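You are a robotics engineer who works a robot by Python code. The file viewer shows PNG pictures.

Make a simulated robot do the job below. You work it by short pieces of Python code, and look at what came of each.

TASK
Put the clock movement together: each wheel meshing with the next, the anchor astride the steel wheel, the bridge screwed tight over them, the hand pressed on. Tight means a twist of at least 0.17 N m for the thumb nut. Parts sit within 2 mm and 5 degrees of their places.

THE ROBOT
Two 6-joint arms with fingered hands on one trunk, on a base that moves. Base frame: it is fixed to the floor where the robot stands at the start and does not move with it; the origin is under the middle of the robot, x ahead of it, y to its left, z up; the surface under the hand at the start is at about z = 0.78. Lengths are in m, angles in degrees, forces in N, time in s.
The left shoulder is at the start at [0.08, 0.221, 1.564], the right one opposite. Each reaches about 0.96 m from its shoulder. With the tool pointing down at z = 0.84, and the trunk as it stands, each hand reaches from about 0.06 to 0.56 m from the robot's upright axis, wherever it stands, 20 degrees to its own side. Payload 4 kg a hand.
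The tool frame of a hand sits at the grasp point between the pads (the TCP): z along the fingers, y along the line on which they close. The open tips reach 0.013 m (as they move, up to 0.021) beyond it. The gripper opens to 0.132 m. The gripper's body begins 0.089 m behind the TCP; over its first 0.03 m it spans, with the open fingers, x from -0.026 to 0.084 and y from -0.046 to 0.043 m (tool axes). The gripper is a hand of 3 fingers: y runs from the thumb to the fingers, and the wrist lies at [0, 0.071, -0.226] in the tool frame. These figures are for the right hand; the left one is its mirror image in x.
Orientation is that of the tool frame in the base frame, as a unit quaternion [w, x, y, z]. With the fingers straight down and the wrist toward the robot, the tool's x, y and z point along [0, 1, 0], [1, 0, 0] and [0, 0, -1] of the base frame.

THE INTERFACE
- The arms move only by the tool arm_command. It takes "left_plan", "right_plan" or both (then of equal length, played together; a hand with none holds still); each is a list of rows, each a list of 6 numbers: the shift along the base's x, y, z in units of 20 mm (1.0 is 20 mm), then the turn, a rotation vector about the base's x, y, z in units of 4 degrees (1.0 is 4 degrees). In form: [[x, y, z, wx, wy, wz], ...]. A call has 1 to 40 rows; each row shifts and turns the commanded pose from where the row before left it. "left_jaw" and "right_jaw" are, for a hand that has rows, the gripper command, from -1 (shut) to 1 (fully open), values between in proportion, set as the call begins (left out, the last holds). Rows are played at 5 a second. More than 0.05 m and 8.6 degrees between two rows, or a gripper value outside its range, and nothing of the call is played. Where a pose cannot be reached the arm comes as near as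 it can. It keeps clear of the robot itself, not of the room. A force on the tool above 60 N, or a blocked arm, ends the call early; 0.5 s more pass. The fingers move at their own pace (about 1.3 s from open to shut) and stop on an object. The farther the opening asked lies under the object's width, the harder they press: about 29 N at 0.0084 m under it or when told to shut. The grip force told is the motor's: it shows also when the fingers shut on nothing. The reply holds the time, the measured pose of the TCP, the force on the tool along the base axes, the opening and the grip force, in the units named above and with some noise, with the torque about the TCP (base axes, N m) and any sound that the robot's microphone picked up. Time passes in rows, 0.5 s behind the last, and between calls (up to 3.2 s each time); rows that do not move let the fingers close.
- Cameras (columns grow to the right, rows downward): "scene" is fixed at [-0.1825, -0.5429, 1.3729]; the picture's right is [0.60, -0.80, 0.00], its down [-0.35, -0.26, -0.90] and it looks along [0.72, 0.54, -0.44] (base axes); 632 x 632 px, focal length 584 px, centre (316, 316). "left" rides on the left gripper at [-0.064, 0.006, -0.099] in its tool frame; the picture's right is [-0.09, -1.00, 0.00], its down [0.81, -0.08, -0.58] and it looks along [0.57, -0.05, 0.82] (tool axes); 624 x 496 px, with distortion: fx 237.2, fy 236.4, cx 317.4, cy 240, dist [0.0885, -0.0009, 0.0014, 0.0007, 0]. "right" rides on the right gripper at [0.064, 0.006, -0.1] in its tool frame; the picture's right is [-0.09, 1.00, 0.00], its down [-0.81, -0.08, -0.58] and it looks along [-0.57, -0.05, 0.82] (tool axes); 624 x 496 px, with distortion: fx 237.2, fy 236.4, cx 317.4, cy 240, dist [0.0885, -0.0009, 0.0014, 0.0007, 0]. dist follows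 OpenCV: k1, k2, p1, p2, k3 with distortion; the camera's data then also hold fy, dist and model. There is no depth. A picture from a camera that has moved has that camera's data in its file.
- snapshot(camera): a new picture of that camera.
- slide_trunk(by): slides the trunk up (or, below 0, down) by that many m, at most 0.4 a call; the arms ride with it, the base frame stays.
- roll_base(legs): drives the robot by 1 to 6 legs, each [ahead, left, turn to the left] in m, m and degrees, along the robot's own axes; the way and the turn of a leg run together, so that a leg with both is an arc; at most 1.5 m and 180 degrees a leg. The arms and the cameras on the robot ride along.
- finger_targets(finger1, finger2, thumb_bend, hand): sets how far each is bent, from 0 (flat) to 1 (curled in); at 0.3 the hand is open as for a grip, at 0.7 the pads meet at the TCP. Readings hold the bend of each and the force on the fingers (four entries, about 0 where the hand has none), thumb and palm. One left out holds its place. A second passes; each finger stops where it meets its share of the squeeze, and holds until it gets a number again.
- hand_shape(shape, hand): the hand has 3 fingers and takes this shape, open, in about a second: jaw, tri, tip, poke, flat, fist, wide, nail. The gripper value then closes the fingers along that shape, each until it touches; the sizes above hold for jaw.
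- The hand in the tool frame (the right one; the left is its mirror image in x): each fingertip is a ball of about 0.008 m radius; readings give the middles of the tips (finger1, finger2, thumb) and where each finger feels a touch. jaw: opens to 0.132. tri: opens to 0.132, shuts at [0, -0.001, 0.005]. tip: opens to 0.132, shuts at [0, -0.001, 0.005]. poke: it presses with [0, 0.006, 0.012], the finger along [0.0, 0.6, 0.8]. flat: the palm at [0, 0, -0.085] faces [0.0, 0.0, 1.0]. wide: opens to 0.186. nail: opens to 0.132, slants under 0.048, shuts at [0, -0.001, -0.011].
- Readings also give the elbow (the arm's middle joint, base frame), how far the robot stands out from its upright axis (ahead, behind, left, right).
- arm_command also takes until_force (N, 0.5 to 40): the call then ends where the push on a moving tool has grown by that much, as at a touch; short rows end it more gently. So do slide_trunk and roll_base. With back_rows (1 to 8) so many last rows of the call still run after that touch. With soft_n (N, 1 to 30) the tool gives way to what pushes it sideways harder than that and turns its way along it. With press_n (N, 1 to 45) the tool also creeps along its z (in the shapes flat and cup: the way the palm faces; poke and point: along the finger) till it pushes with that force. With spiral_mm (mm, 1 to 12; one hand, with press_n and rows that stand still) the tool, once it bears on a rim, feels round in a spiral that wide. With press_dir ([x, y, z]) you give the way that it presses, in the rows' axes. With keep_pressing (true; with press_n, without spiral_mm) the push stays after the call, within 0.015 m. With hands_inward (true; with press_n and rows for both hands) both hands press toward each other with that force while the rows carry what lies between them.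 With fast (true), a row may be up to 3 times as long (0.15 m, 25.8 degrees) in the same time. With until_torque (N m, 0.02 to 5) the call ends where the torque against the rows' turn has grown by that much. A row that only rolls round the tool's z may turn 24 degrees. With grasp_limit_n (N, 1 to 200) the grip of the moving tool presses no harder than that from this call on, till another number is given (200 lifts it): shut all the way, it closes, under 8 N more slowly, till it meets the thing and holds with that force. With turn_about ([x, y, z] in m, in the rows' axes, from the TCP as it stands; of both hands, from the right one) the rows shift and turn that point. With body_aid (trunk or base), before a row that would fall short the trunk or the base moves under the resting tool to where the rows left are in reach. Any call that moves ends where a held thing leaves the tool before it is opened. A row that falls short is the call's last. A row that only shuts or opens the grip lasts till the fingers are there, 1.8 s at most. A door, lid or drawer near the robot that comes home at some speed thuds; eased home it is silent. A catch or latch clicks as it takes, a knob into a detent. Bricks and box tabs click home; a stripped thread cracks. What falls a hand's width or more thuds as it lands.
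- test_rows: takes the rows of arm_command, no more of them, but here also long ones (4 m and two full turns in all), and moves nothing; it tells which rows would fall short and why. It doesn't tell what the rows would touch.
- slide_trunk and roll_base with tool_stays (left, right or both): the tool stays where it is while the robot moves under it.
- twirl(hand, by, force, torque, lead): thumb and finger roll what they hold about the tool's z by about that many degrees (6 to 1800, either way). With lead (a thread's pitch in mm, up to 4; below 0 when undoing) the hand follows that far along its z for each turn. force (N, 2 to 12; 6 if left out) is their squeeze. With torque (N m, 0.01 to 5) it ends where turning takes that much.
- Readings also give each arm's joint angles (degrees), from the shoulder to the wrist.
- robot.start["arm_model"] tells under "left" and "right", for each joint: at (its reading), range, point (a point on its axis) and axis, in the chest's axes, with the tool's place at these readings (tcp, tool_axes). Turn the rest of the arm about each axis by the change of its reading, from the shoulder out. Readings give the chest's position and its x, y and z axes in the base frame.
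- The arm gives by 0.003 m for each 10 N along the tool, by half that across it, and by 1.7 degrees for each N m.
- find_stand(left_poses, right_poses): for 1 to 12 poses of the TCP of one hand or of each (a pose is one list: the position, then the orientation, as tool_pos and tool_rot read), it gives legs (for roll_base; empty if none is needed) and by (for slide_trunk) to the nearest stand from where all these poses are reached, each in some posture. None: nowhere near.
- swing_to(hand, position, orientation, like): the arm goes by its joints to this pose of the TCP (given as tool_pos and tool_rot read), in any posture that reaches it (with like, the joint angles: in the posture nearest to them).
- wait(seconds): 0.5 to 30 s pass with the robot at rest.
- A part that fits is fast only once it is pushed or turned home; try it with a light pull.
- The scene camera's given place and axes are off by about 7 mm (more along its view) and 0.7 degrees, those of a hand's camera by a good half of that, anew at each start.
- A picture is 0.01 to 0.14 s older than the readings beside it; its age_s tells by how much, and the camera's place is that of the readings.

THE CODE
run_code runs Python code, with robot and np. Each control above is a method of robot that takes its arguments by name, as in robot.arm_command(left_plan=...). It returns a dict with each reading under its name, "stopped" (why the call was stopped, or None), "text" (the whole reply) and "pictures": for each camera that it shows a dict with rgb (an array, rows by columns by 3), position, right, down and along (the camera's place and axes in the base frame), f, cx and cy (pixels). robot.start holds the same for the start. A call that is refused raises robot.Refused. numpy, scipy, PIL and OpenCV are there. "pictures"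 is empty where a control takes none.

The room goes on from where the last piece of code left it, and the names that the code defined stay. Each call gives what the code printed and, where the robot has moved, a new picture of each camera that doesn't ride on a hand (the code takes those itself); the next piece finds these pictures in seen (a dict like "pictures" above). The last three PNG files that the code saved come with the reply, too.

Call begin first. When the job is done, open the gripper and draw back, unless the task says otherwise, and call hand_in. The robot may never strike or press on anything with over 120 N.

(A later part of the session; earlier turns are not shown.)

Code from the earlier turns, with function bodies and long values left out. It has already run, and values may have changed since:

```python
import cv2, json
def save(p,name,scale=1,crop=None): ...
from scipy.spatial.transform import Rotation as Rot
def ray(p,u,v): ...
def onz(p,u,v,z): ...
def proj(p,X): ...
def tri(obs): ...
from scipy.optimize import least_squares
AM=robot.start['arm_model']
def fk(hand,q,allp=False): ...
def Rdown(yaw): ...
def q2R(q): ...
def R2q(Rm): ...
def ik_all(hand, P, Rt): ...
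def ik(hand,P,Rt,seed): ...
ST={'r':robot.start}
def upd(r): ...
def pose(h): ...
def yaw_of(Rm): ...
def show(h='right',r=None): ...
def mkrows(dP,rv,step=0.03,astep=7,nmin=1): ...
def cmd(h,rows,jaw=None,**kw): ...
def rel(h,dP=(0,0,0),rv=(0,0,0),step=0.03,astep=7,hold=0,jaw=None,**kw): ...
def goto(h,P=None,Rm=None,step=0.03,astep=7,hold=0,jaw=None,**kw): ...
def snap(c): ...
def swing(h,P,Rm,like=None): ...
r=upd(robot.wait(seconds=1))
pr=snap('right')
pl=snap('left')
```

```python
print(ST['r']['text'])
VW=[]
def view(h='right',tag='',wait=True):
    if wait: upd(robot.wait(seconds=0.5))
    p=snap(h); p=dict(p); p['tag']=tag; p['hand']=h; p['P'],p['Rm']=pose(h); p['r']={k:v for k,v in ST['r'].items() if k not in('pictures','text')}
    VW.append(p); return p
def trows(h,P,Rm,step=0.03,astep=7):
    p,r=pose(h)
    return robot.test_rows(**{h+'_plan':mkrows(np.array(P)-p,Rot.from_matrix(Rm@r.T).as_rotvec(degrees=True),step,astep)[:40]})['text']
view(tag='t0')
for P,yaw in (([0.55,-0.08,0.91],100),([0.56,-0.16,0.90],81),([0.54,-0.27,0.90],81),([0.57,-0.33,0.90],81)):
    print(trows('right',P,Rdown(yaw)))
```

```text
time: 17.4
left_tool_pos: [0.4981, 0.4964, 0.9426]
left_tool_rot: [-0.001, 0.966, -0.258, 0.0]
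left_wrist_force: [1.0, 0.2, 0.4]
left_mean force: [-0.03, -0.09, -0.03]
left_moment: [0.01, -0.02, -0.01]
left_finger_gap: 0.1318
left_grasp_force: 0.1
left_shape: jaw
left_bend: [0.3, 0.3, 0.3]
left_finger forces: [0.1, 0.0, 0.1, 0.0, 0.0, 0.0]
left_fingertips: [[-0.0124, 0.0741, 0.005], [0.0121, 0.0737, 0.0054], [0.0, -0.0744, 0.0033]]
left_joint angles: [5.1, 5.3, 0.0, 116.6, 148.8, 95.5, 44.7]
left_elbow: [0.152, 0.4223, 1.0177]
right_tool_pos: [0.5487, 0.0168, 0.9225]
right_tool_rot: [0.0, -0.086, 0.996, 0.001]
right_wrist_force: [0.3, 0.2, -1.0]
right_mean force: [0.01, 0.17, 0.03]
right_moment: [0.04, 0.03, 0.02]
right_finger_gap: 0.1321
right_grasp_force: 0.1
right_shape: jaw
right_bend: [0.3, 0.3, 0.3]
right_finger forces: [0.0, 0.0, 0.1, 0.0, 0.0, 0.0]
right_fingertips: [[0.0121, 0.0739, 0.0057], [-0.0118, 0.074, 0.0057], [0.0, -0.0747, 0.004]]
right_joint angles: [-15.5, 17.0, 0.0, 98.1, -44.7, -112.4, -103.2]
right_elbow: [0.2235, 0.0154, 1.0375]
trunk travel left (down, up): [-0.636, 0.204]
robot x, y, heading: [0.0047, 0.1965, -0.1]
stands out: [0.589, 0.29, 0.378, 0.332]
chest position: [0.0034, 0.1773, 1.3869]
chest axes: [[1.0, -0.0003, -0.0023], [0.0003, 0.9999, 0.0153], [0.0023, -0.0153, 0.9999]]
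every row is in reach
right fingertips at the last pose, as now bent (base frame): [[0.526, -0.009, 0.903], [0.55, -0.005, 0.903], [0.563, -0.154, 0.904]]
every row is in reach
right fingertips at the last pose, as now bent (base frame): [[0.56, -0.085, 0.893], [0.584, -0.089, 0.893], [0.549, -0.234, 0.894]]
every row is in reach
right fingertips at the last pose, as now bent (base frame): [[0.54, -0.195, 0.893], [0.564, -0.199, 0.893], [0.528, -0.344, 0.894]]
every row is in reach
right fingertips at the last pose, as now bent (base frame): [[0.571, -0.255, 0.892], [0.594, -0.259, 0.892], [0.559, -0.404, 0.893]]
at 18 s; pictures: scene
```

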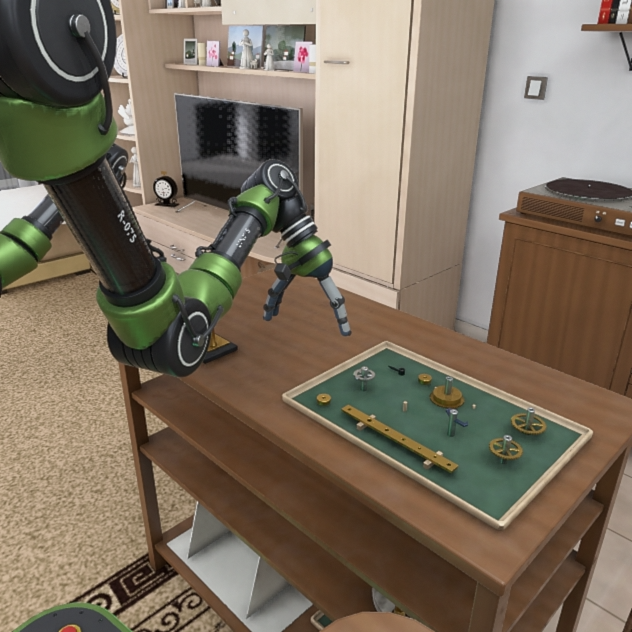

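```python
for i,(P,yaw) in enumerate((([0.55,-0.08,0.90],100),([0.56,-0.16,0.90],81),([0.52,-0.27,0.90],81),([0.57,-0.33,0.90],81))):
    goto('right',P,Rdown(yaw)); p=view(tag='t%d'%(i+1)); show(); print(ST['r']['chest axes'])
save(VW[1],'a.png',2);save(VW[2],'b.png',2);save(VW[4],'c.png',2)
```

```text
right t 19.7 pos [ 0.5491 -0.0812  0.8998] yaw 99.9 z [-0.002 -0.    -1.   ] F [0.1, -0.6, -0.1] M [-0.03, 0.02, 0.01] gap 0.1321 grip 0.1 q [-3.6, 13.7, 0.0, 99.2, -41.9, -103.3, -109.9] stop: None
[[1.0, -0.0003, -0.0023], [0.0004, 0.9999, 0.0157], [0.0023, -0.0157, 0.9999]]
right t 22.1 pos [ 0.5613 -0.1584  0.8976] yaw 81.3 z [ 0.004 -0.    -1.   ] F [-0.1, -0.1, 0.3] M [-0.02, -0.03, -0.02] gap 0.1321 grip 0.0 q [5.7, 18.9, 0.0, 91.8, -43.1, -107.0, -101.2] stop: None
[[1.0, -0.0003, -0.0024], [0.0003, 0.9999, 0.0158], [0.0024, -0.0158, 0.9999]]
right t 23.9 pos [ 0.52   -0.2717  0.8989] yaw 80.8 z [ 0.002  0.002 -1.   ] F [0.2, -0.8, -0.5] M [0.01, 0.02, -0.02] gap 0.1321 grip 0.1 q [19.7, 16.7, 0.0, 95.5, -40.6, -99.7, -112.0] stop: None
[[1.0, -0.0003, -0.0023], [0.0004, 0.9999, 0.0161], [0.0023, -0.0161, 0.9999]]
right t 25.5 pos [ 0.5694 -0.3284  0.9009] yaw 80.7 z [-0.002 -0.004 -1.   ] F [-0.5, -0.7, -0.1] M [0.01, 0.01, -0.01] gap 0.1321 grip 0.0 q [23.4, 27.4, 0.0, 79.7, -39.7, -93.8, -111.7] stop: None
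[[1.0, -0.0003, -0.0026], [0.0003, 0.9999, 0.0163], [0.0026, -0.0163, 0.9999]]
at 25 s; pictures: scene, a.png, b.png, c.png
```

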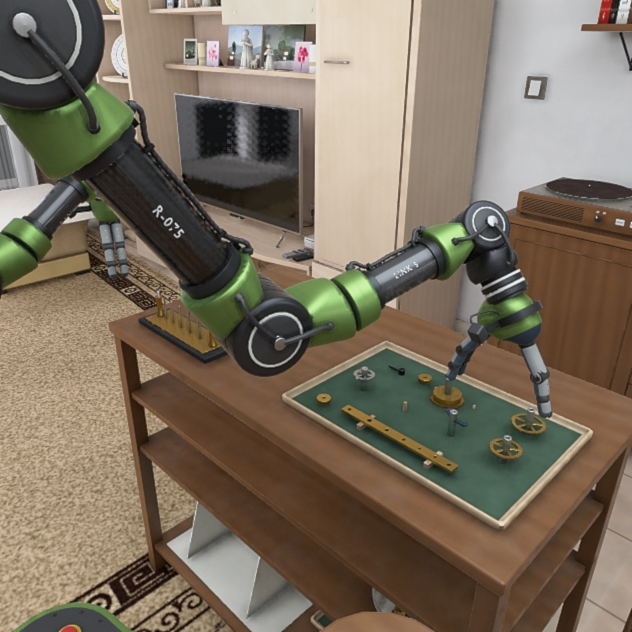

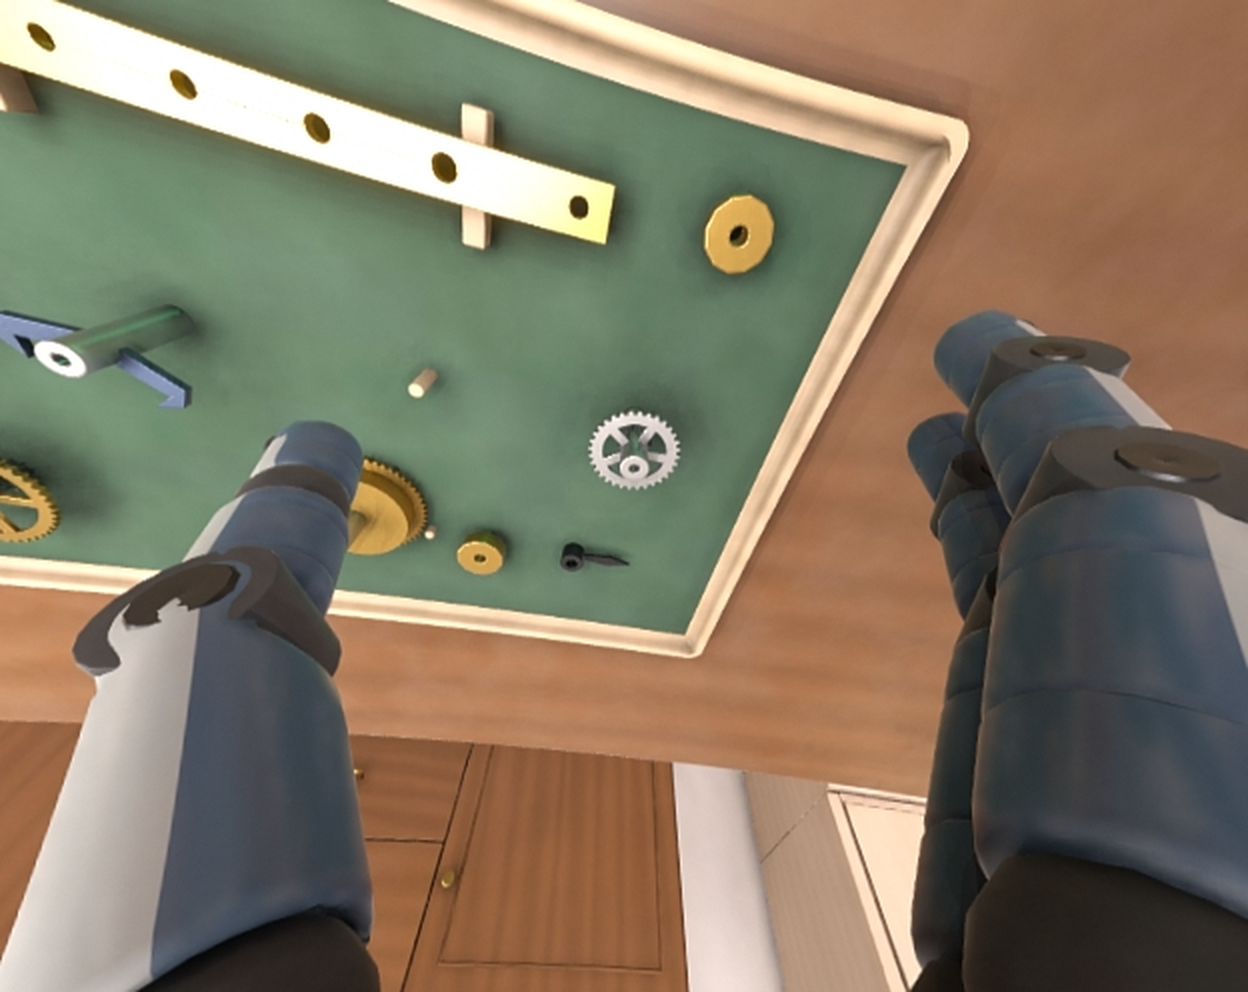

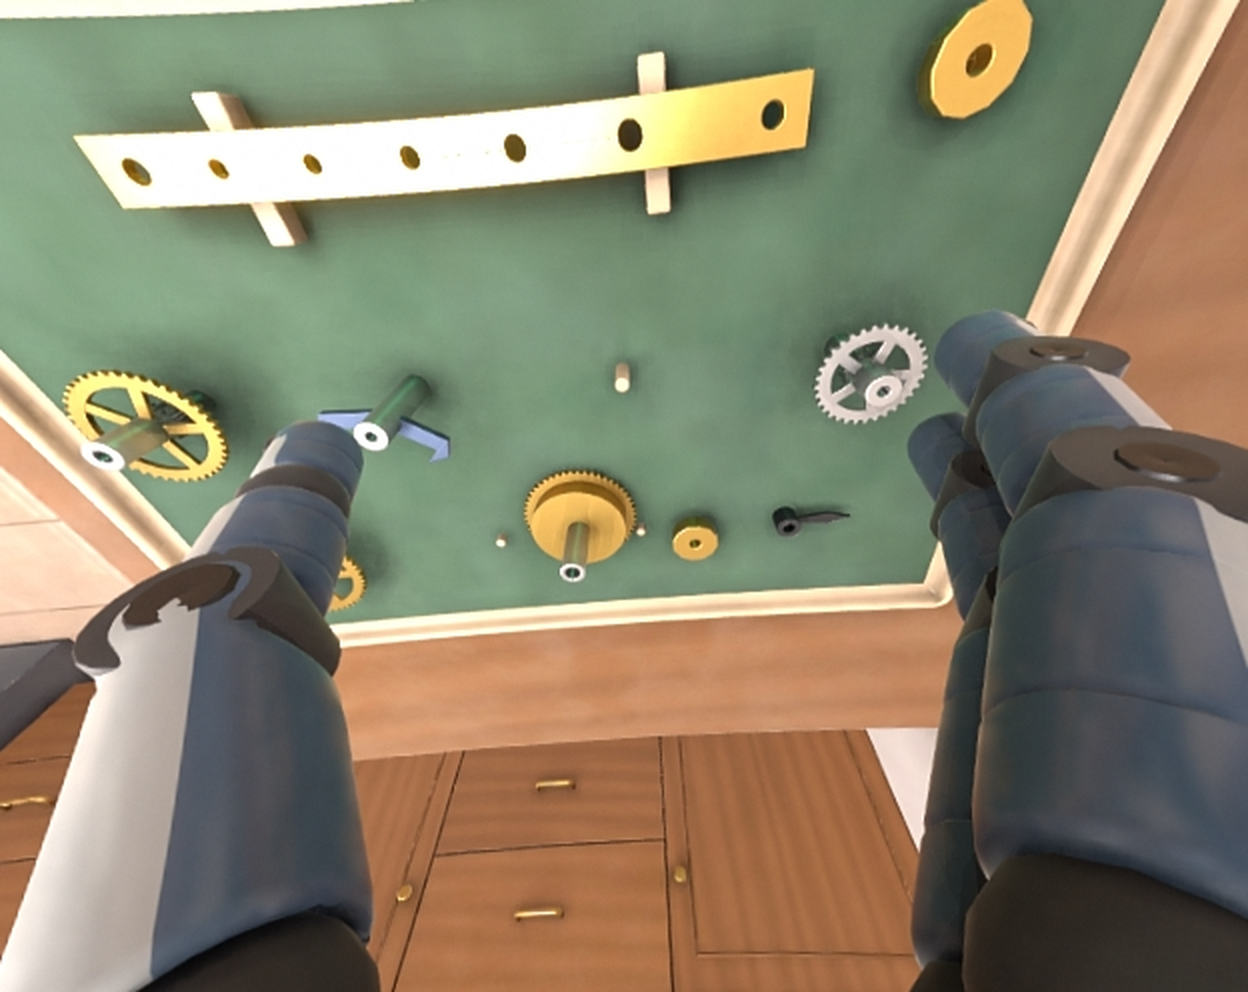

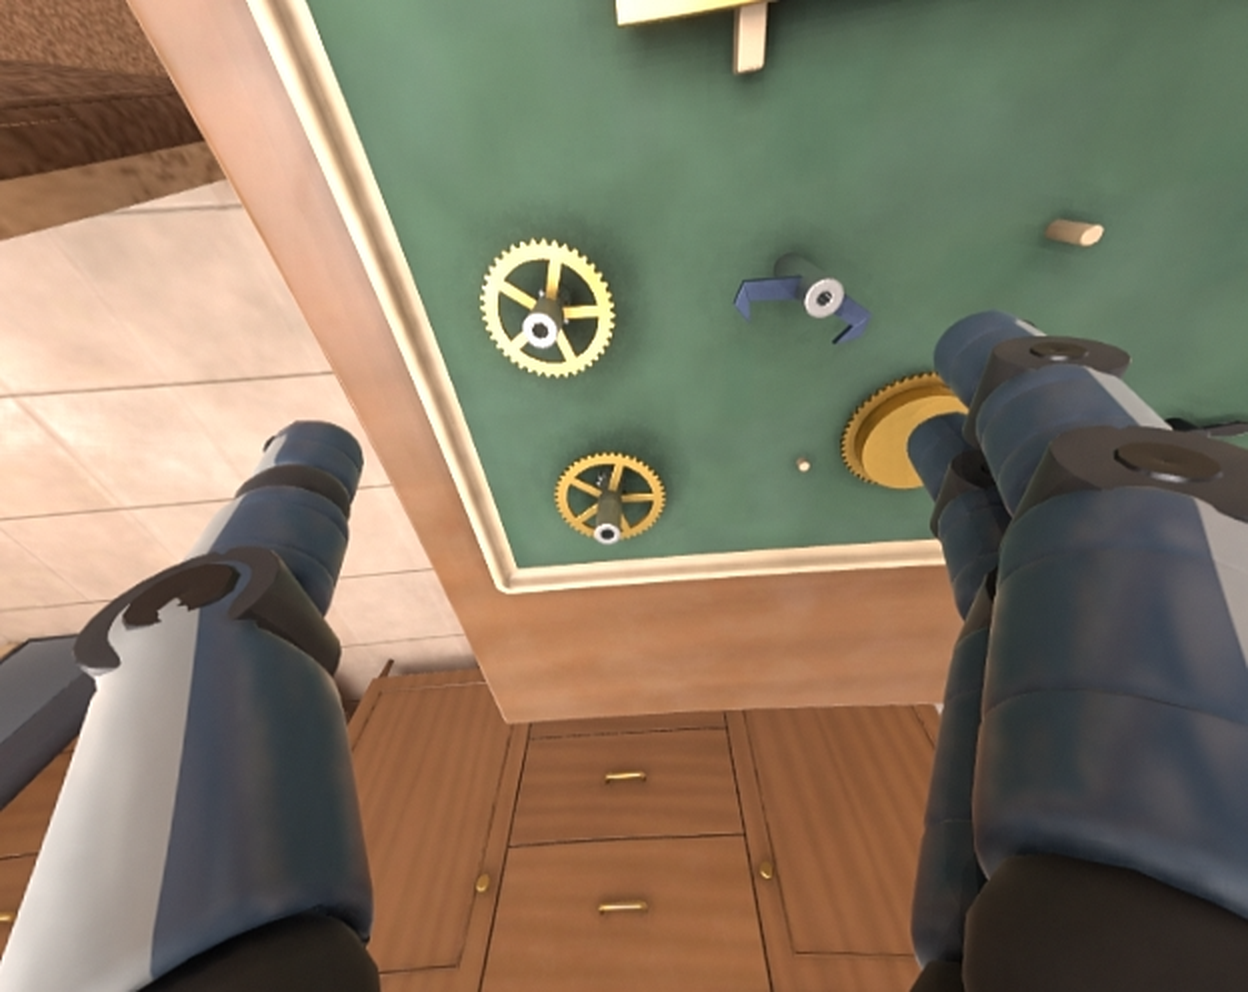

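```python
def tilt(yaw,tx=0,ty=0):  # rotate about tool x, tool y
    return Rdown(yaw)@Rot.from_euler('xy',[tx,ty],degrees=True).as_matrix()
def safe_goto(h,P,Rm,**kw):
    t=trows(h,P,Rm)
    if not t.startswith('every row'):
        print('NOT',P,t[:200]); return None
    return goto(h,P,Rm,**kw)
for i,(P,Rm) in enumerate((([0.60,-0.28,0.92],tilt(50,0,15)),([0.62,-0.2,0.92],tilt(90,0,25)),([0.55,-0.2,0.90],tilt(90,0,-20)),([0.6,-0.2,0.90],tilt(125,0,0)),([0.56,-0.12,0.90],tilt(145,-15,0)),([0.60,-0.10,0.91],tilt(110,20,0)),([0.62,-0.06,0.89],tilt(80,-15,0)))):
    if safe_goto('right',P,Rm): p=view(tag='u%d'%i); show()
def sheet(ims,name,cols=2,scale=1):
    ims=[i['rgb'] if isinstance(i,dict) else i for i in ims]
    h=max(i.shape[0] for i in ims); w=max(i.shape[1] for i in ims); rows=-(-len(ims)//cols)
    o=np.zeros((h*rows,w*cols,3),np.uint8)
    for k,i in enumerate(ims): o[k//cols*h:k//cols*h+i.shape[0],k%cols*w:k%cols*w+i.shape[1]]=i
    save(o,name,scale)
sheet(VW[5:9],'a.png');sheet(VW[9:],'b.png')
```

```text
right t 27.7 pos [ 0.6004 -0.2803  0.921 ] yaw 50.1 z [-0.196  0.168 -0.966] F [0.0, -0.5, 0.2] M [0.02, 0.0, -0.01] gap 0.1321 grip 0.0 q [20.0, 47.7, 0.0, 46.2, -37.7, -116.5, -85.7] stop: None
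right t 30.6 pos [ 0.6205 -0.1996  0.9189] yaw 90.1 z [-0.424  0.005 -0.906] F [0.1, -0.2, 0.0] M [0.0, -0.01, -0.01] gap 0.1321 grip 0.0 q [8.0, 45.7, 0.0, 47.3, -45.6, -105.2, -114.9] stop: None
right t 33.0 pos [ 0.5492 -0.201   0.9001] yaw 89.7 z [ 0.344 -0.009 -0.939] F [0.8, -0.2, -0.4] M [0.03, 0.0, 0.02] gap 0.1321 grip 0.0 q [12.7, 4.9, 0.0, 108.7, -36.0, -85.1, -101.3] stop: None
right t 35.9 pos [ 0.6015 -0.1997  0.8997] yaw 124.9 z [-0.004  0.001 -1.   ] F [0.3, 0.2, -0.4] M [0.01, -0.01, 0.01] gap 0.1321 grip 0.1 q [11.9, 18.8, 0.0, 92.6, -27.2, -80.7, -140.0] stop: None
right t 37.7 pos [ 0.5579 -0.12    0.9006] yaw 145.0 z [-0.214  0.148 -0.966] F [-0.8, 0.8, 0.9] M [0.03, 0.0, -0.02] gap 0.1321 grip 0.0 q [8.9, 16.9, 0.0, 97.1, -11.5, -90.9, -156.6] stop: None
right t 40.5 pos [ 0.6027 -0.0993  0.9112] yaw 109.9 z [ 0.119 -0.323 -0.939] F [-0.4, 0.2, -0.6] M [-0.02, -0.03, -0.02] gap 0.1321 grip 0.1 q [-9.3, 15.8, 0.0, 91.7, -59.3, -89.4, -110.4] stop: None
right t 42.9 pos [ 0.6187 -0.0604  0.8898] yaw 80.2 z [ 0.048  0.255 -0.966] F [-0.2, 0.5, -0.8] M [0.01, 0.03, -0.01] gap 0.1321 grip 0.0 q [0.9, 26.1, 0.0, 81.0, -27.2, -108.8, -89.5] stop: None
at 43 s; pictures: scene, a.png, b.png
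```

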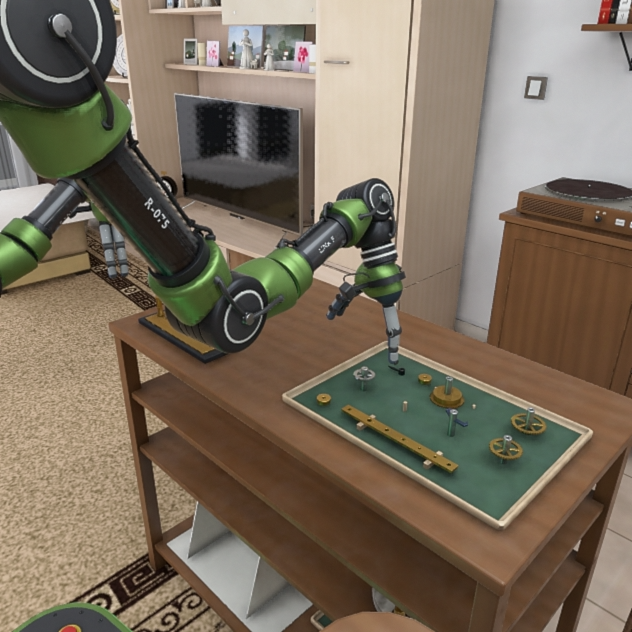

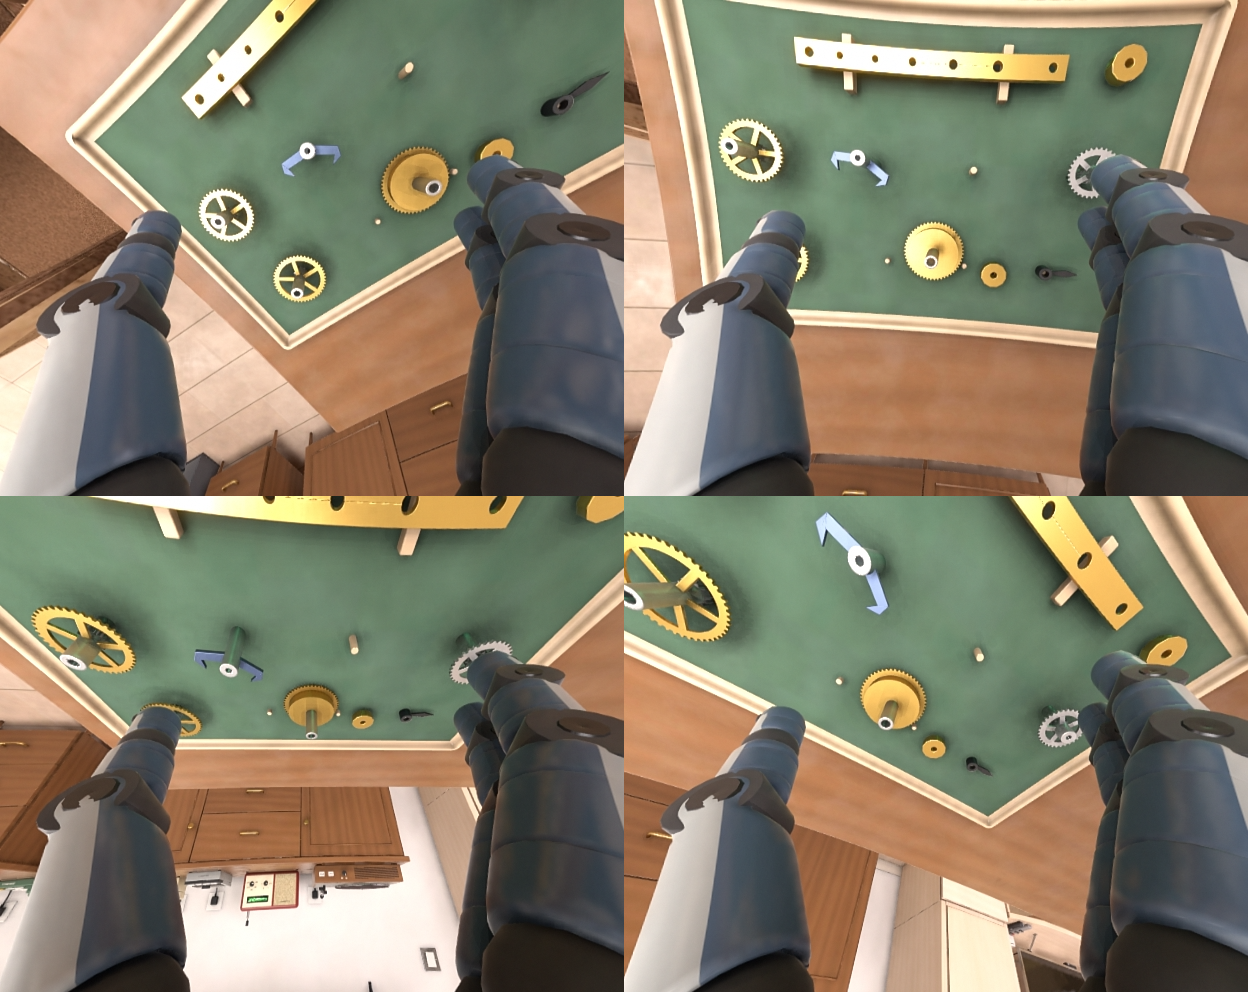

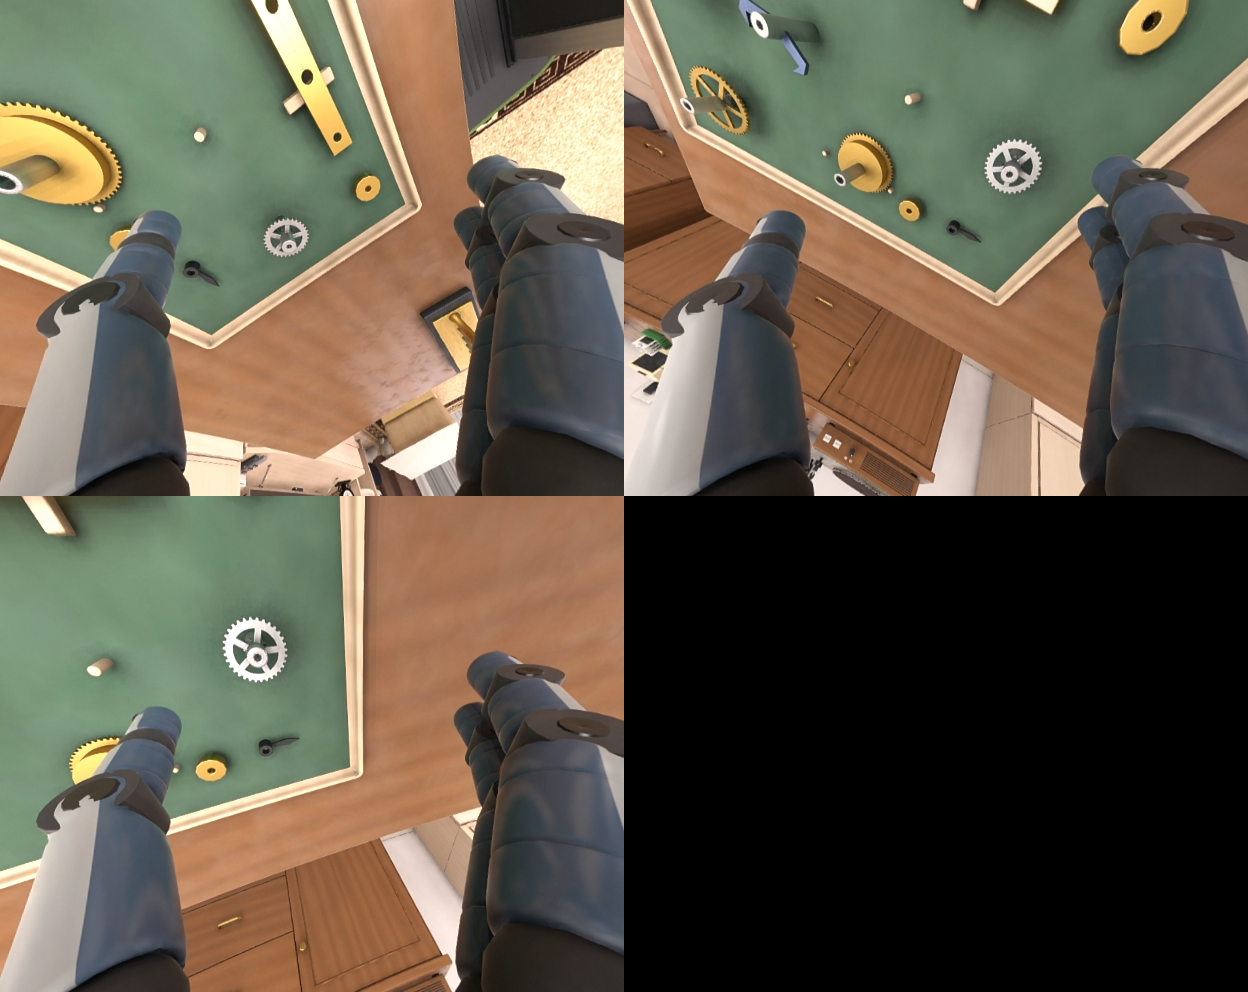

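```python
f2=lambda i,x,y:(VW[i],(x+.5)/2-.5,(y+.5)/2-.5)
init=dict(nut1=[(1,739,235),(2,979,60),(0,481,203)],nut2=[(1,481,558),(2,695,544),(6,738,550)],esc=[(1,634,468),(2,883,391),(0,408,426)],anc=[(1,60,358),(2,371,436),(4,824,298)],
 bar=[(2,572,572),(0,112,520),(5,866,376)],w3=[(2,103,456),(4,540,330)],w2=[(4,608,533),(5,594,586)],peg=[(1,417,390),(2,622,385),(4,1091,235)],hub=[(1,571,563),(2,789,527),(5,1126,208)],
 h0=[(1,579,207),(2,773,115),(0,312,166)],h1=[(1,444,168),(2,630,135)],h2=[(1,317,128),(2,515,148)],h3=[(1,183,85),(2,410,157)],h4=[(1,41,37),(2,313,164)],h5=[(2,219,169),(5,442,154)],h6=[(2,137,172),(5,398,198)])
FP={}
for k,o in init.items():
    FP[k],e=tri([f2(*a) for a in o]); print(k,FP[k],e)
def patch(p,X,half=0.012,res=0.0001,ax=None):
    n=int(round(half/res)); g=np.arange(-n,n+1)*res
    a,b=(np.array([1.,0,0]),np.array([0,-1.,0])) if ax is None else ax
    G=np.array(X)[None,None]+g[None,:,None]*a+g[:,None,None]*b
    uv=proj(p,G.reshape(-1,3)).reshape(2*n+1,2*n+1,2).astype(np.float32)
    return cv2.remap(p['rgb'],uv[...,0],uv[...,1],cv2.INTER_CUBIC,borderValue=0)
keys=['nut1','nut2','esc','anc','bar','w3','w2','peg','hub','h0','h2','h6']
sheet([patch(p,FP[k],0.015,0.0003) for k in keys for p in VW],'a.png',cols=len(VW))
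```

```text
nut1 [ 0.5097 -0.0463  0.8072] [1.21, 0.72, 1.15]
nut2 [ 0.6847 -0.1568  0.8   ] [1.93, 1.71, 1.09]
esc [ 0.59   -0.0774  0.8398] [1.12, 0.94, 1.24]
anc [ 0.5626 -0.2636  0.8373] [1.29, 1.47, 0.67]
bar [ 0.653  -0.2126  0.8389] [2.03, 1.15, 2.48]
w3 [ 0.5488 -0.3573  0.8361] [0.43, 0.43]
w2 [ 0.6507 -0.3642  0.8276] [0.8, 0.8]
peg [ 0.577  -0.1703  0.8084] [1.3, 1.61, 1.2]
hub [ 0.6813 -0.1054  0.8049] [2.17, 2.04, 3.2]
h0 [ 0.5051 -0.1027  0.8098] [1.22, 0.71, 1.07]
h1 [ 0.4979 -0.1448  0.8161] [0.22, 0.22]
h2 [ 0.4927 -0.1793  0.8163] [0.25, 0.25]
h3 [ 0.488  -0.2105  0.8172] [0.16, 0.16]
h4 [ 0.4837 -0.2391  0.8176] [0.25, 0.25]
h5 [ 0.4795 -0.2728  0.807 ] [0.68, 0.68]
h6 [ 0.4755 -0.2979  0.806 ] [0.46, 0.46]
at 43 s; pictures: a.png
```

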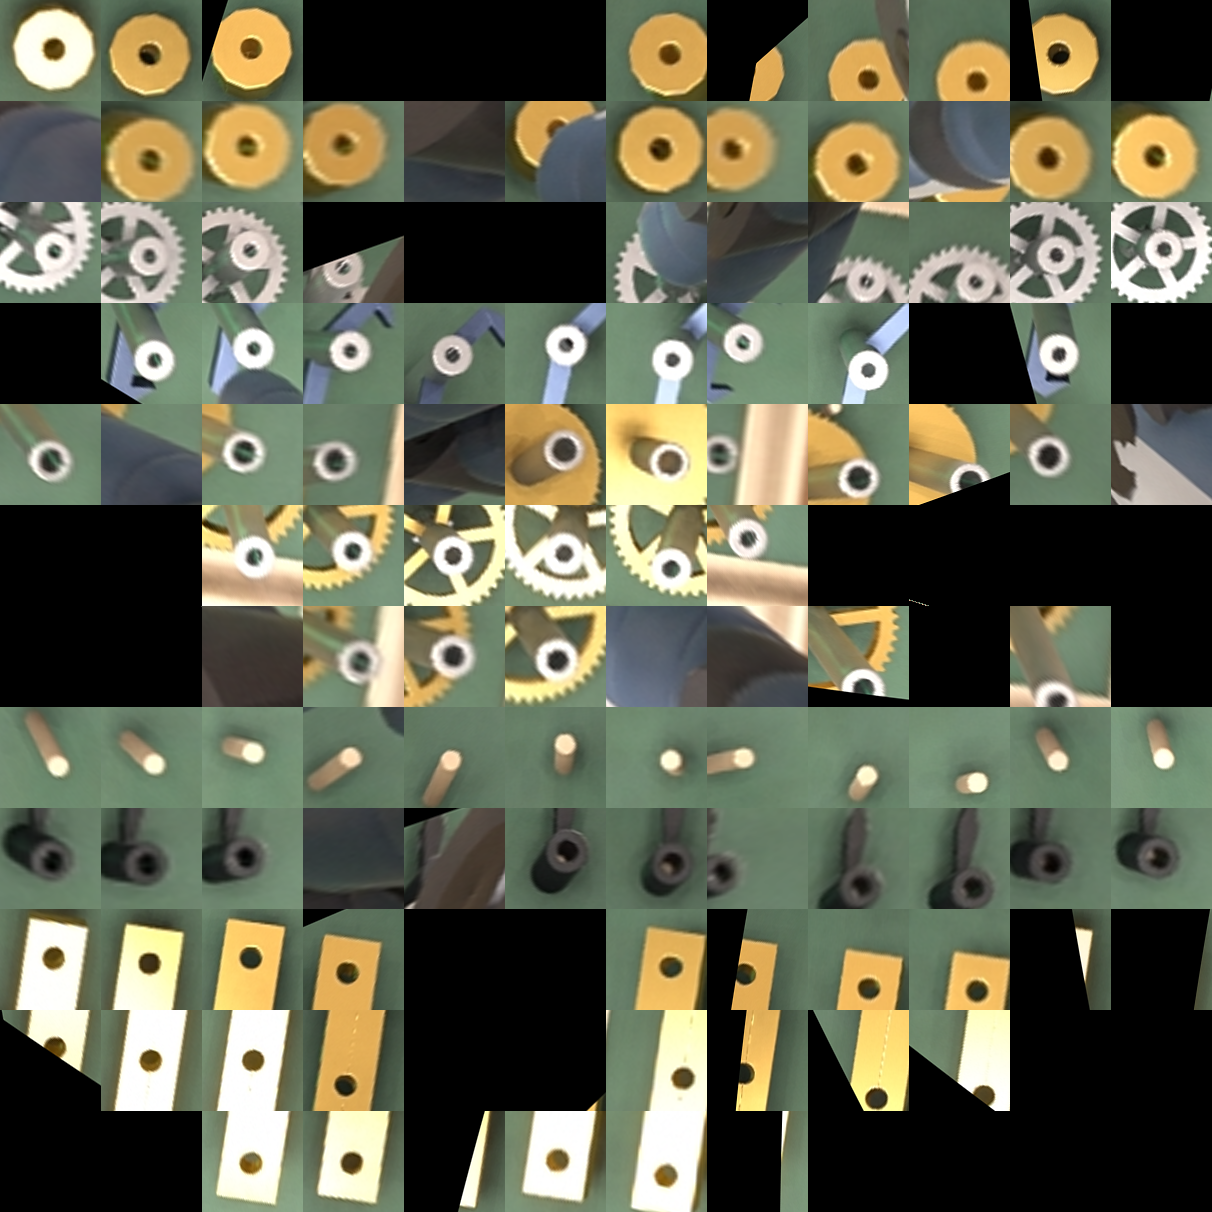

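```python
man=dict(peg={0:(59,766),1:(155,764),2:(253,752),3:(351,757),4:(451,760),5:(565,744),6:(671,760),7:(745,758),8:(868,775),9:(977,782),10:(1059,760),11:(1164,758)},
anc={1:(154,359),2:(254,348),3:(350,351),4:(452,355),5:(566,345),6:(672,360),7:(743,342),8:(868,370),10:(1059,354)},
nut1={0:(54,49),1:(150,54),2:(251,48),6:(669,54),8:(868,78),9:(976,81),10:(1058,54)},
nut2={1:(150,160),2:(247,146),3:(344,144),6:(660,149),7:(734,149),8:(857,163),10:(1049,158),11:(1154,155)},
bar={0:(50,461),2:(244,452),3:(335,461),5:(564,450),6:(669,462),8:(858,479),10:(1049,455)})
OBS=[]
for k,d in man.items():
    for i,(x,y) in d.items():
        X=FP[k]+np.array([(x%101-50)*.0003,-(y%101-50)*.0003,0]); OBS.append((k,i,proj(VW[i],X)))
for k,o in init.items():
    if k not in man:
        for a in o: OBS.append((k,a[0],np.array(f2(*a)[1:])))
CAL={'right':np.zeros(6),'left':np.zeros(6)}
def cal(p,c=None):
    c=CAL[p.get('hand','right')] if c is None else c
    q=dict(p); M=np.stack([p['right'],p['down'],p['along']],1).astype(float)
    U,_,Vt=np.linalg.svd(M); M=U@Vt
    q['position']=np.array(p['position'])+M@c[:3]*1e-3
    M=M@Rot.from_rotvec(c[3:6],degrees=True).as_matrix()
    q['right'],q['down'],q['along']=M.T
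    if len(c)>6: q['f']=p['f']*(1+c[6]/100); q['fy']=p['fy']*(1+c[6]/100)
    return q
def BA(OBS,FP,hand='right',nc=6,fs=0.3):
    ks=sorted({o[0] for o in OBS}); c0=np.r_[CAL[hand],np.zeros(7)][:nc]
    byv={}
    for k,i,uv in OBS: byv.setdefault(i,[]).append((ks.index(k),uv))
    def f(x):
        P=x[nc:].reshape(-1,3)*1e-3; out=[]
        for i,l in byv.items():
            q=cal(VW[i],x[:nc]) if VW[i]['hand']==hand else cal(VW[i])
            out.append((np.atleast_2d(proj(q,P[[a for a,b in l]]))-np.array([b for a,b in l])).ravel())
        return np.concatenate(out)
    r=least_squares(f,np.r_[c0,np.ravel([FP[k] for k in ks])*1e3],loss='soft_l1',f_scale=fs)
    res=r.fun.reshape(-1,2); lab=[(ks[a],i) for i,l in byv.items() for a,b in l]
    cov=np.linalg.pinv(r.jac.T@r.jac)*np.median(res**2)*2.2
    print('cal',r.x[:nc],'sd',np.sqrt(np.diag(cov))[:nc],'med px',np.median(np.linalg.norm(res,axis=1)),'n',len(res))
    return r.x[:nc],{k:r.x[nc+3*j:nc+3*j+3]*1e-3 for j,k in enumerate(ks)},dict(zip(lab,res))
CAL['right'],F,res=BA(OBS,FP); FP.update(F)
for k in FP: print(k,FP[k])
sheet([patch(cal(p),FP[k],0.015,0.0003) for k in keys for p in VW],'a.png',cols=len(VW))
```

```text
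cal [-0.5618  2.5313  9.9999 -0.1095  0.345   0.4293] sd [0.2563 0.5041 0.287  0.1131 0.052  0.0413] med px 0.48383439354333163 n 68
nut1 [ 0.518  -0.0446  0.7963]
nut2 [ 0.6891 -0.1566  0.7961]
esc [ 0.5998 -0.0767  0.8303]
anc [ 0.5715 -0.2646  0.8286]
bar [ 0.6618 -0.2152  0.8287]
w3 [ 0.5569 -0.359   0.8275]
w2 [ 0.6512 -0.3628  0.8296]
peg [ 0.586  -0.1703  0.8007]
hub [ 0.6915 -0.1055  0.7952]
h0 [ 0.5134 -0.1019  0.7984]
h1 [ 0.5064 -0.1457  0.8004]
h2 [ 0.5008 -0.182   0.7999]
h3 [ 0.4958 -0.215   0.8001]
h4 [ 0.4912 -0.2451  0.8001]
h5 [ 0.4867 -0.2745  0.7986]
h6 [ 0.4829 -0.2991  0.7978]
at 43 s; pictures: a.png
```

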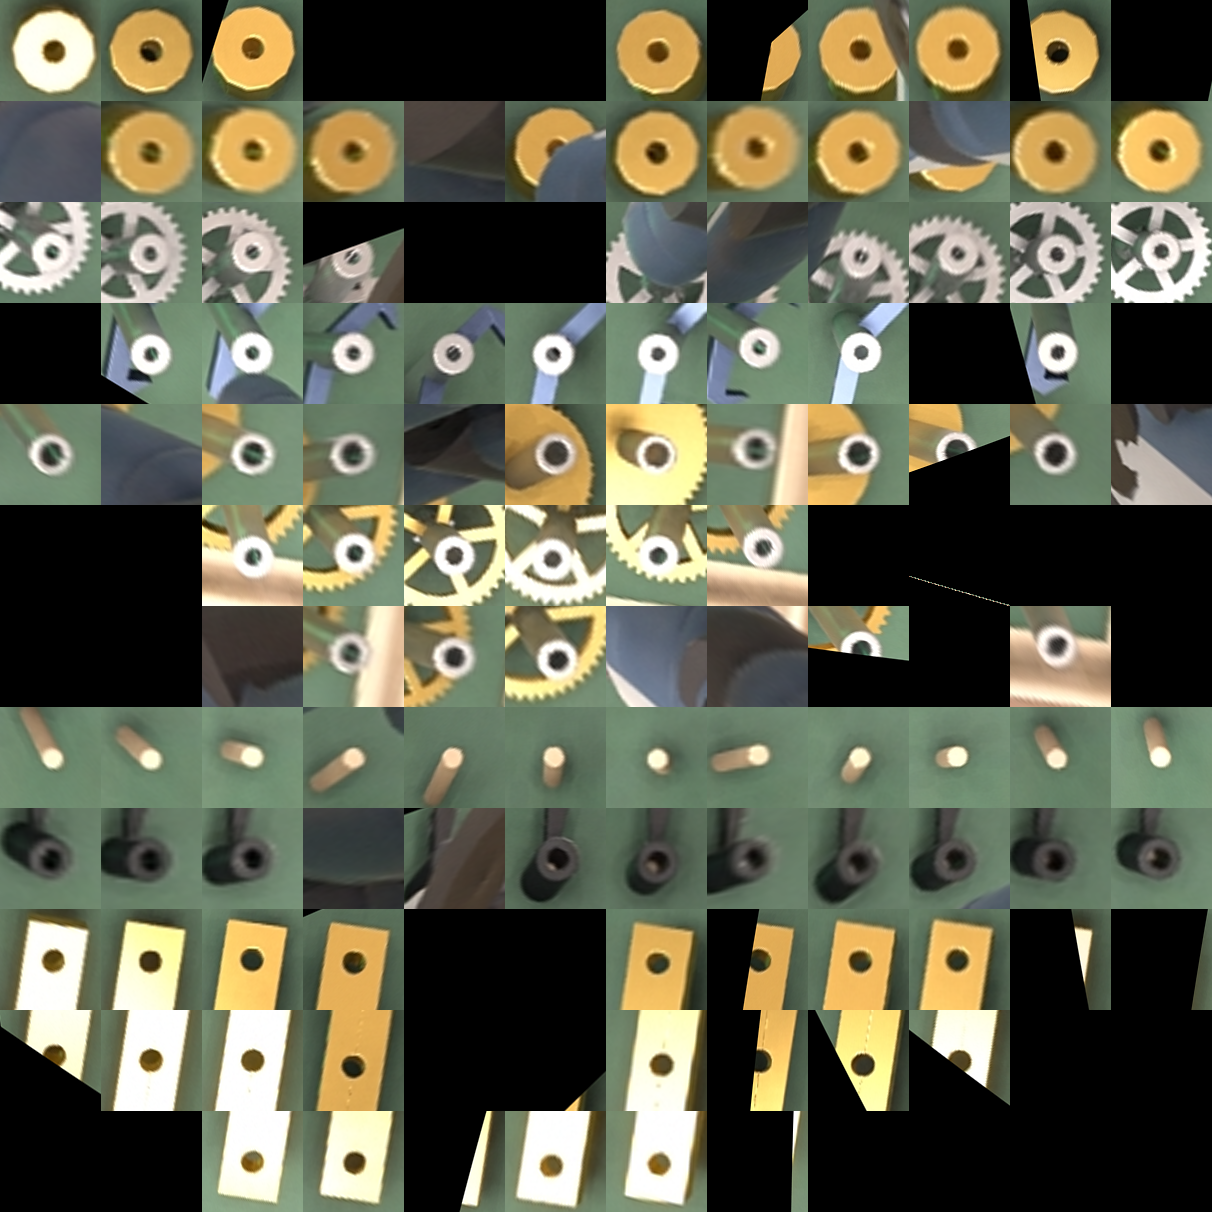

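```python
from scipy import ndimage as ndi
def circ(img,res,edges,search=0.0025,c0=None):
    # edges: list of (radius, sign) sign=+1: brighter outside. returns centre offset (col,row) m, radii, rms, inlier fraction
    g=img.astype(np.float32); g=g[...,0]*0.6+g[...,1]*0.2+g[...,2]*0.2 if g.ndim==3 else g
    g=ndi.gaussian_filter(g,0.00025/res); gy,gx=np.gradient(g); n=g.shape[0]//2
    th=np.linspace(0,2*np.pi,48,endpoint=False); cs,sn=np.cos(th),np.sin(th)
    s=np.arange(-search,search+1e-9,0.0002)/res; CX,CY=np.meshgrid(s+n,s+n); sc=np.zeros_like(CX)
    for r,sg in edges:
        x=CX[...,None]+r/res*cs; y=CY[...,None]+r/res*sn
        d=sg*(ndi.map_coordinates(gx,[y,x],order=1)*cs+ndi.map_coordinates(gy,[y,x],order=1)*sn)
        sc+=(np.sign(d)*np.sqrt(np.abs(d))).mean(-1)
    j=np.unravel_index(sc.argmax(),sc.shape); c=np.array([CX[j],CY[j]]); rad=[r/res for r,_ in edges]
    for it in range(2):
        pts=[]
        for e,(r,sg) in enumerate(edges):
            rr=rad[e]+np.linspace(-1,1,33)*0.0008/res
            x=c[0]+rr[None]*cs[:,None]; y=c[1]+rr[None]*sn[:,None]
            d=sg*(ndi.map_coordinates(gx,[y,x],order=1)*cs[:,None]+ndi.map_coordinates(gy,[y,x],order=1)*sn[:,None])
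            for a in range(len(th)):
                m=d[a].argmax()
                if 0<m<32 and d[a,m]*0.001/res>12:
                    w=np.clip(d[a]-0.6*d[a,m],0,None); r1=(w*rr).sum()/w.sum()
                    pts.append((c[0]+r1*cs[a],c[1]+r1*sn[a],e))
        if len(pts)<12: return None
        pts=np.array(pts); ei=pts[:,2].astype(int)
        fo=least_squares(lambda x:np.hypot(pts[:,0]-x[0],pts[:,1]-x[1])-x[2:][ei],np.r_[c,rad],loss='soft_l1',f_scale=0.0001/res)
        c=fo.x[:2]; rad=list(fo.x[2:])
    inl=(np.abs(fo.fun)*res<0.00025).sum()/(48*len(edges))
    return (c-n)*res,np.array(rad)*res,inl
def find(p,X,edges,search=0.0025):
    q=cal(p); uv=proj(q,X)
    if not(8<uv[0]<616 and 8<uv[1]<488) or (np.array(X)-q['position'])@q['along']<0.03: return None
    o=circ(patch(q,X,max(e[0] for e in edges)+search+0.002,0.0001),0.0001,edges,search)
    if o is None: return None
    Y=np.array(X)+[o[0][0],-o[0][1],0]
    return proj(q,Y),Y,o[1],o[2]
ED=dict(nut1=[(0.0033,1),(0.0118,-1)],nut2=[(0.0033,1),(0.0118,-1)],esc=[(0.0022,1),(0.0056,-1)],anc=[(0.0022,1),(0.0058,-1)],bar=[(0.0037,1),(0.0058,-1)],w3=[(0.0026,1),(0.0058,-1)],w2=[(0.0031,1),(0.0058,-1)],peg=[(0.003,-1)],
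 h0=[(0.0034,1)],h1=[(0.004,1)],h2=[(0.0035,1)],h3=[(0.003,1)],h4=[(0.0025,1)],h5=[(0.0025,1)],h6=[(0.0034,1)])
def collect(keys,views,search=0.0025,thr=0.8):
    O=[];RAD={}
    for k in keys:
        for i in views:
            o=find(VW[i],FP[k],ED[k],search)
            if o is not None and o[3]>thr: O.append((k,i,o[0])); RAD.setdefault(k,[]).append(o[2])
    return O,{k:(len(v),np.median(v,0)*2e3) for k,v in RAD.items()}
for it in range(2):
    OBS,RAD=collect(ED,range(12)); OBS=[o for o in OBS if RAD[o[0]][0]>1]
    CAL['right'],F,res=BA(OBS,FP); FP.update(F)
for k in RAD: print(k,FP[k],RAD[k])
for i in range(12):
    e=np.array([v for (k,j),v in res.items() if j==i]); print(i,len(e),e.mean(0).round(2),e.std(0).round(2))
BA(OBS,FP,nc=7);
```

```text
cal [-0.5628  3.4148  9.8536  0.0954  0.4593  0.4228] sd [0.3222 0.6721 0.2763 0.1597 0.0647 0.0464] med px 0.6071193156249304 n 92
cal [-0.5648  3.4166  9.8533  0.0957  0.4596  0.423 ] sd [0.3217 0.6708 0.2758 0.1594 0.0646 0.0464] med px 0.6072680118208471 n 92
nut1 [ 0.5179 -0.0443  0.7969] (5, array([ 6.5373, 24.6576]))
nut2 [ 0.689  -0.1563  0.7958] (8, array([ 6.0688, 24.636 ]))
esc [ 0.6002 -0.0764  0.8294] (6, array([ 4.1043, 11.8321]))
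anc [ 0.5716 -0.2642  0.8289] (9, array([ 4.1723, 11.9607]))
bar [ 0.6621 -0.2147  0.8285] (8, array([ 7.1126, 11.9077]))
w3 [ 0.5574 -0.3581  0.8283] (5, array([ 5.0463, 11.8711]))
w2 [ 0.6519 -0.3631  0.8294] (2, array([ 6.0337, 11.7927]))
peg [ 0.5858 -0.1698  0.8011] (12, array([6.0695]))
h0 [ 0.5133 -0.1019  0.7984] (7, array([6.6651]))
h1 [ 0.5066 -0.1457  0.7978] (7, array([7.9304]))
h2 [ 0.5011 -0.1826  0.7981] (5, array([6.8788]))
h3 [ 0.4958 -0.2161  0.7984] (5, array([5.7677]))
h4 [ 0.4912 -0.2466  0.7983] (5, array([4.829]))
h5 [ 0.4868 -0.2751  0.7981] (4, array([4.7337]))
h6 [ 0.4832 -0.2993  0.798 ] (4, array([6.5541]))
0 5 [-0.12 -1.25] [0.19 0.71]
1 10 [0.38 0.24] [0.32 0.21]
2 14 [-0.42  0.11] [0.38 0.25]
3 12 [-0.05 -0.16] [0.19 0.22]
4 4 [0.21 0.48] [0.53 0.18]
5 9 [1.02 0.19] [0.87 0.61]
6 12 [ 0.31 -0.55] [0.15 0.35]
7 5 [-2.33 -0.24] [1.83 0.58]
8 8 [ 0.19 -0.33] [0.22 0.54]
9 5 [-0.79  0.67] [0.19 0.22]
10 5 [0.05 1.76] [0.12 0.25]
11 3 [-0.06 -0.16] [0.05 0.13]
cal [-0.5643  3.4201  9.8946  0.0952  0.4595  0.4233 -0.0299] sd [0.3253 0.6821 0.6097 0.1617 0.0653 0.0471 0.394 ] med px 0.6036313472329662 n 92
at 43 s; pictures: none, as the robot has not moved
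```

```python
def jaxes(hand,r):
    m=AM[hand]; q=r[hand+'_joint angles']; Rr=np.eye(3); t=np.zeros(3); out=[]
    C=np.array(r['chest axes']).T; c=np.array(r['chest position'])
    for i in range(7):
        a=np.array(m['axis'][i],float); p=np.array(m['point'][i])
        if np.linalg.norm(a)<.5: continue
        a/=np.linalg.norm(a); out.append((C@(Rr@p+t)+c,C@Rr@a))
        Ri=Rot.from_rotvec(a*np.radians(q[i]-m['at'][i])).as_matrix()
        t=t+Rr@(p-Ri@p); Rr=Rr@Ri
    return out,C@(Rr@np.array(m['tcp'])+t)+c,C@Rr@np.array(m['tool_axes']).T
for p in VW:
    ax,P,Rm=jaxes('right',p['r']); print(p['tag'],((p['P']-P)*1e3).round(1),Rot.from_matrix(p['Rm']@Rm.T).as_rotvec(degrees=True).round(2),'cam in tool',(p['Rm'].T@(p['position']-p['P'])*1e3).round(1),(p['Rm'].T@p['along']).round(3))
def applyd(q,dt,dr,c=None):
    q=dict(q); Rr=Rot.from_rotvec(dr).as_matrix(); c=q['position'] if c is None else c
    q['position']=c+Rr@(q['position']-c)+dt
    for k in('right','down','along'): q[k]=Rr@q[k]
    return q
ks=sorted({o[0] for o in OBS}); byv={}
for k,i,uv in OBS: byv.setdefault(i,[]).append((ks.index(k),uv))
AX={i:jaxes('right',VW[i]['r'])[0] for i in byv}
def f(x):
    P=x[12:].reshape(-1,3)*1e-3; out=[x[6:12]*0.1]
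    for i,l in byv.items():
        q=cal(VW[i],x[:6]); dq=np.radians(x[6:12])
        dt=sum(d*np.cross(a,q['position']-p) for d,(p,a) in zip(dq,AX[i])); dr=sum(d*a for d,(p,a) in zip(dq,AX[i]))
        q=applyd(q,dt,dr)
        out.append((np.atleast_2d(proj(q,P[[a for a,b in l]]))-np.array([b for a,b in l])).ravel())
    return np.concatenate(out)
r=least_squares(f,np.r_[CAL['right'],np.zeros(6),np.ravel([FP[k] for k in ks])*1e3],loss='soft_l1',f_scale=.3)
print(r.x[:12],np.median(np.linalg.norm(r.fun[6:].reshape(-1,2),axis=1)))
def f(x):
    P=x[78:].reshape(-1,3)*1e-3; D=x[6:78].reshape(12,6); out=[(D*[.1,.1,.1,.4,.4,.4]).ravel()]
    for i,l in byv.items():
        q=applyd(cal(VW[i],x[:6]),D[i,:3]*1e-3,np.radians(D[i,3:]),VW[i]['P'])
        out.append((np.atleast_2d(proj(q,P[[a for a,b in l]]))-np.array([b for a,b in l])).ravel())
    return np.concatenate(out)
r=least_squares(f,np.r_[CAL['right'],np.zeros(72),np.ravel([FP[k] for k in ks])*1e3])
print(r.x[:6],np.median(np.linalg.norm(r.fun[72:].reshape(-1,2),axis=1))); print(r.x[6:78].reshape(12,6).round(2))
print({k:r.x[78+3*j:81+3*j].round(1) for j,k in enumerate(ks)})
```

```text
t0 [ 4.1  0.2 -1.6] [-0.05  0.21  0.05] cam in tool [ 63.6   4.8 -97.7] [-0.575 -0.054  0.816]
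t1 [ 4.4 -0.5 -2.2] [-0.09  0.25  0.04] cam in tool [ 65.    5.9 -98.7] [-0.574 -0.052  0.817]
t2 [ 4.1  1.3 -2. ] [0.   0.38 0.11] cam in tool [ 65.2   5.6 -99. ] [-0.575 -0.054  0.817]
t3 [ 5.   0.1 -2.3] [0.09 0.39 0.02] cam in tool [ 65.5   6.6 -98. ] [-0.575 -0.054  0.817]
t4 [ 4.   0.4 -2.5] [-0.03  0.11 -0.06] cam in tool [ 64.6   5.6 -99.4] [-0.571 -0.052  0.819]
u0 [ 3.6 -0.9 -1.3] [ 0.13  0.23 -0.02] cam in tool [ 64.3   5.4 -99.4] [-0.572 -0.056  0.818]
u1 [ 4.7 -0.1 -3.2] [ 0.09  0.24 -0.01] cam in tool [ 64.1   5.5 -98.9] [-0.573 -0.053  0.818]
u2 [ 5.5  0.  -3. ] [-0.1   0.31  0.07] cam in tool [ 65.3   7.3 -98.9] [-0.573 -0.052  0.818]
u3 [ 5.3 -0.4 -3.5] [-0.03  0.33  0.04] cam in tool [ 64.2   7.  -99.3] [-0.572 -0.052  0.818]
u4 [ 4.5 -0.4 -2.4] [-0.02  0.32  0.05] cam in tool [ 63.8   7.3 -98.7] [-0.575 -0.053  0.817]
u5 [ 5.  -1.1 -2.8] [ 0.02  0.36 -0.12] cam in tool [ 66.    7.6 -98.6] [-0.572 -0.052  0.819]
u6 [ 4.6 -1.3 -1.8] [ 0.04  0.18 -0.01] cam in tool [ 64.4   6.6 -98.8] [-0.573 -0.056  0.818]
[ 3.0931  4.1034 13.1878 -3.2103 -1.4055  3.9703  3.3963  0.1568 -0.0129 -0.2098  0.0614 -5.0768] 0.5987047487779903
[ 0.1567  3.4995  9.12   -0.0575  0.1595  0.3118] 0.03780112785808277
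[[-0.71  0.7   0.38  0.07  0.15  0.01]
 [ 0.46  0.22 -0.49 -0.02  0.12  0.  ]
 [ 0.31 -0.42 -0.53 -0.03  0.06  0.06]
 [-0.09  0.08  0.88 -0.14  0.04  0.06]
 [ 0.6   0.37 -0.33 -0.   -0.1  -0.02]
 [ 0.27  0.51 -1.82  0.05 -0.16  0.03]
 [-0.77  0.3   0.35 -0.04 -0.04 -0.12]
 [-0.88 -0.95  1.26 -0.08  0.01 -0.09]
 [-0.75 -0.2   0.34 -0.06 -0.12 -0.03]
 [ 0.5  -0.54 -0.3   0.05  0.05 -0.05]
 [ 0.96  0.08  0.33 -0.04 -0.05  0.01]
 [ 0.11 -0.14 -0.07  0.15 -0.04  0.07]]
{'anc': array([ 571.7, -264.6,  830. ]), 'bar': array([ 661.8, -215.1,  829.9]), 'esc': array([600.5, -76.7, 829.8]), 'h0': array([ 513.5, -102.5,  798.8]), 'h1': array([ 506.7, -146.4,  798.8]), 'h2': array([ 501.1, -183. ,  798.9]), 'h3': array([ 496. , -216.6,  798.9]), 'h4': array([ 491.3, -247.2,  798.9]), 'h5': array([ 487. , -275.8,  799. ]), 'h6': array([ 483.3, -300. ,  799. ]), 'nut1': array([518.4, -44.6, 796.7]), 'nut2': array([ 689.2, -156.9,  796.7]), 'peg': array([ 586.1, -170.6,  801.6]), 'w2': array([ 652.4, -362.9,  830.1]), 'w3': array([ 557.3, -358.3,  830.2])}
at 43 s; pictures: none, as the robot has not moved
```

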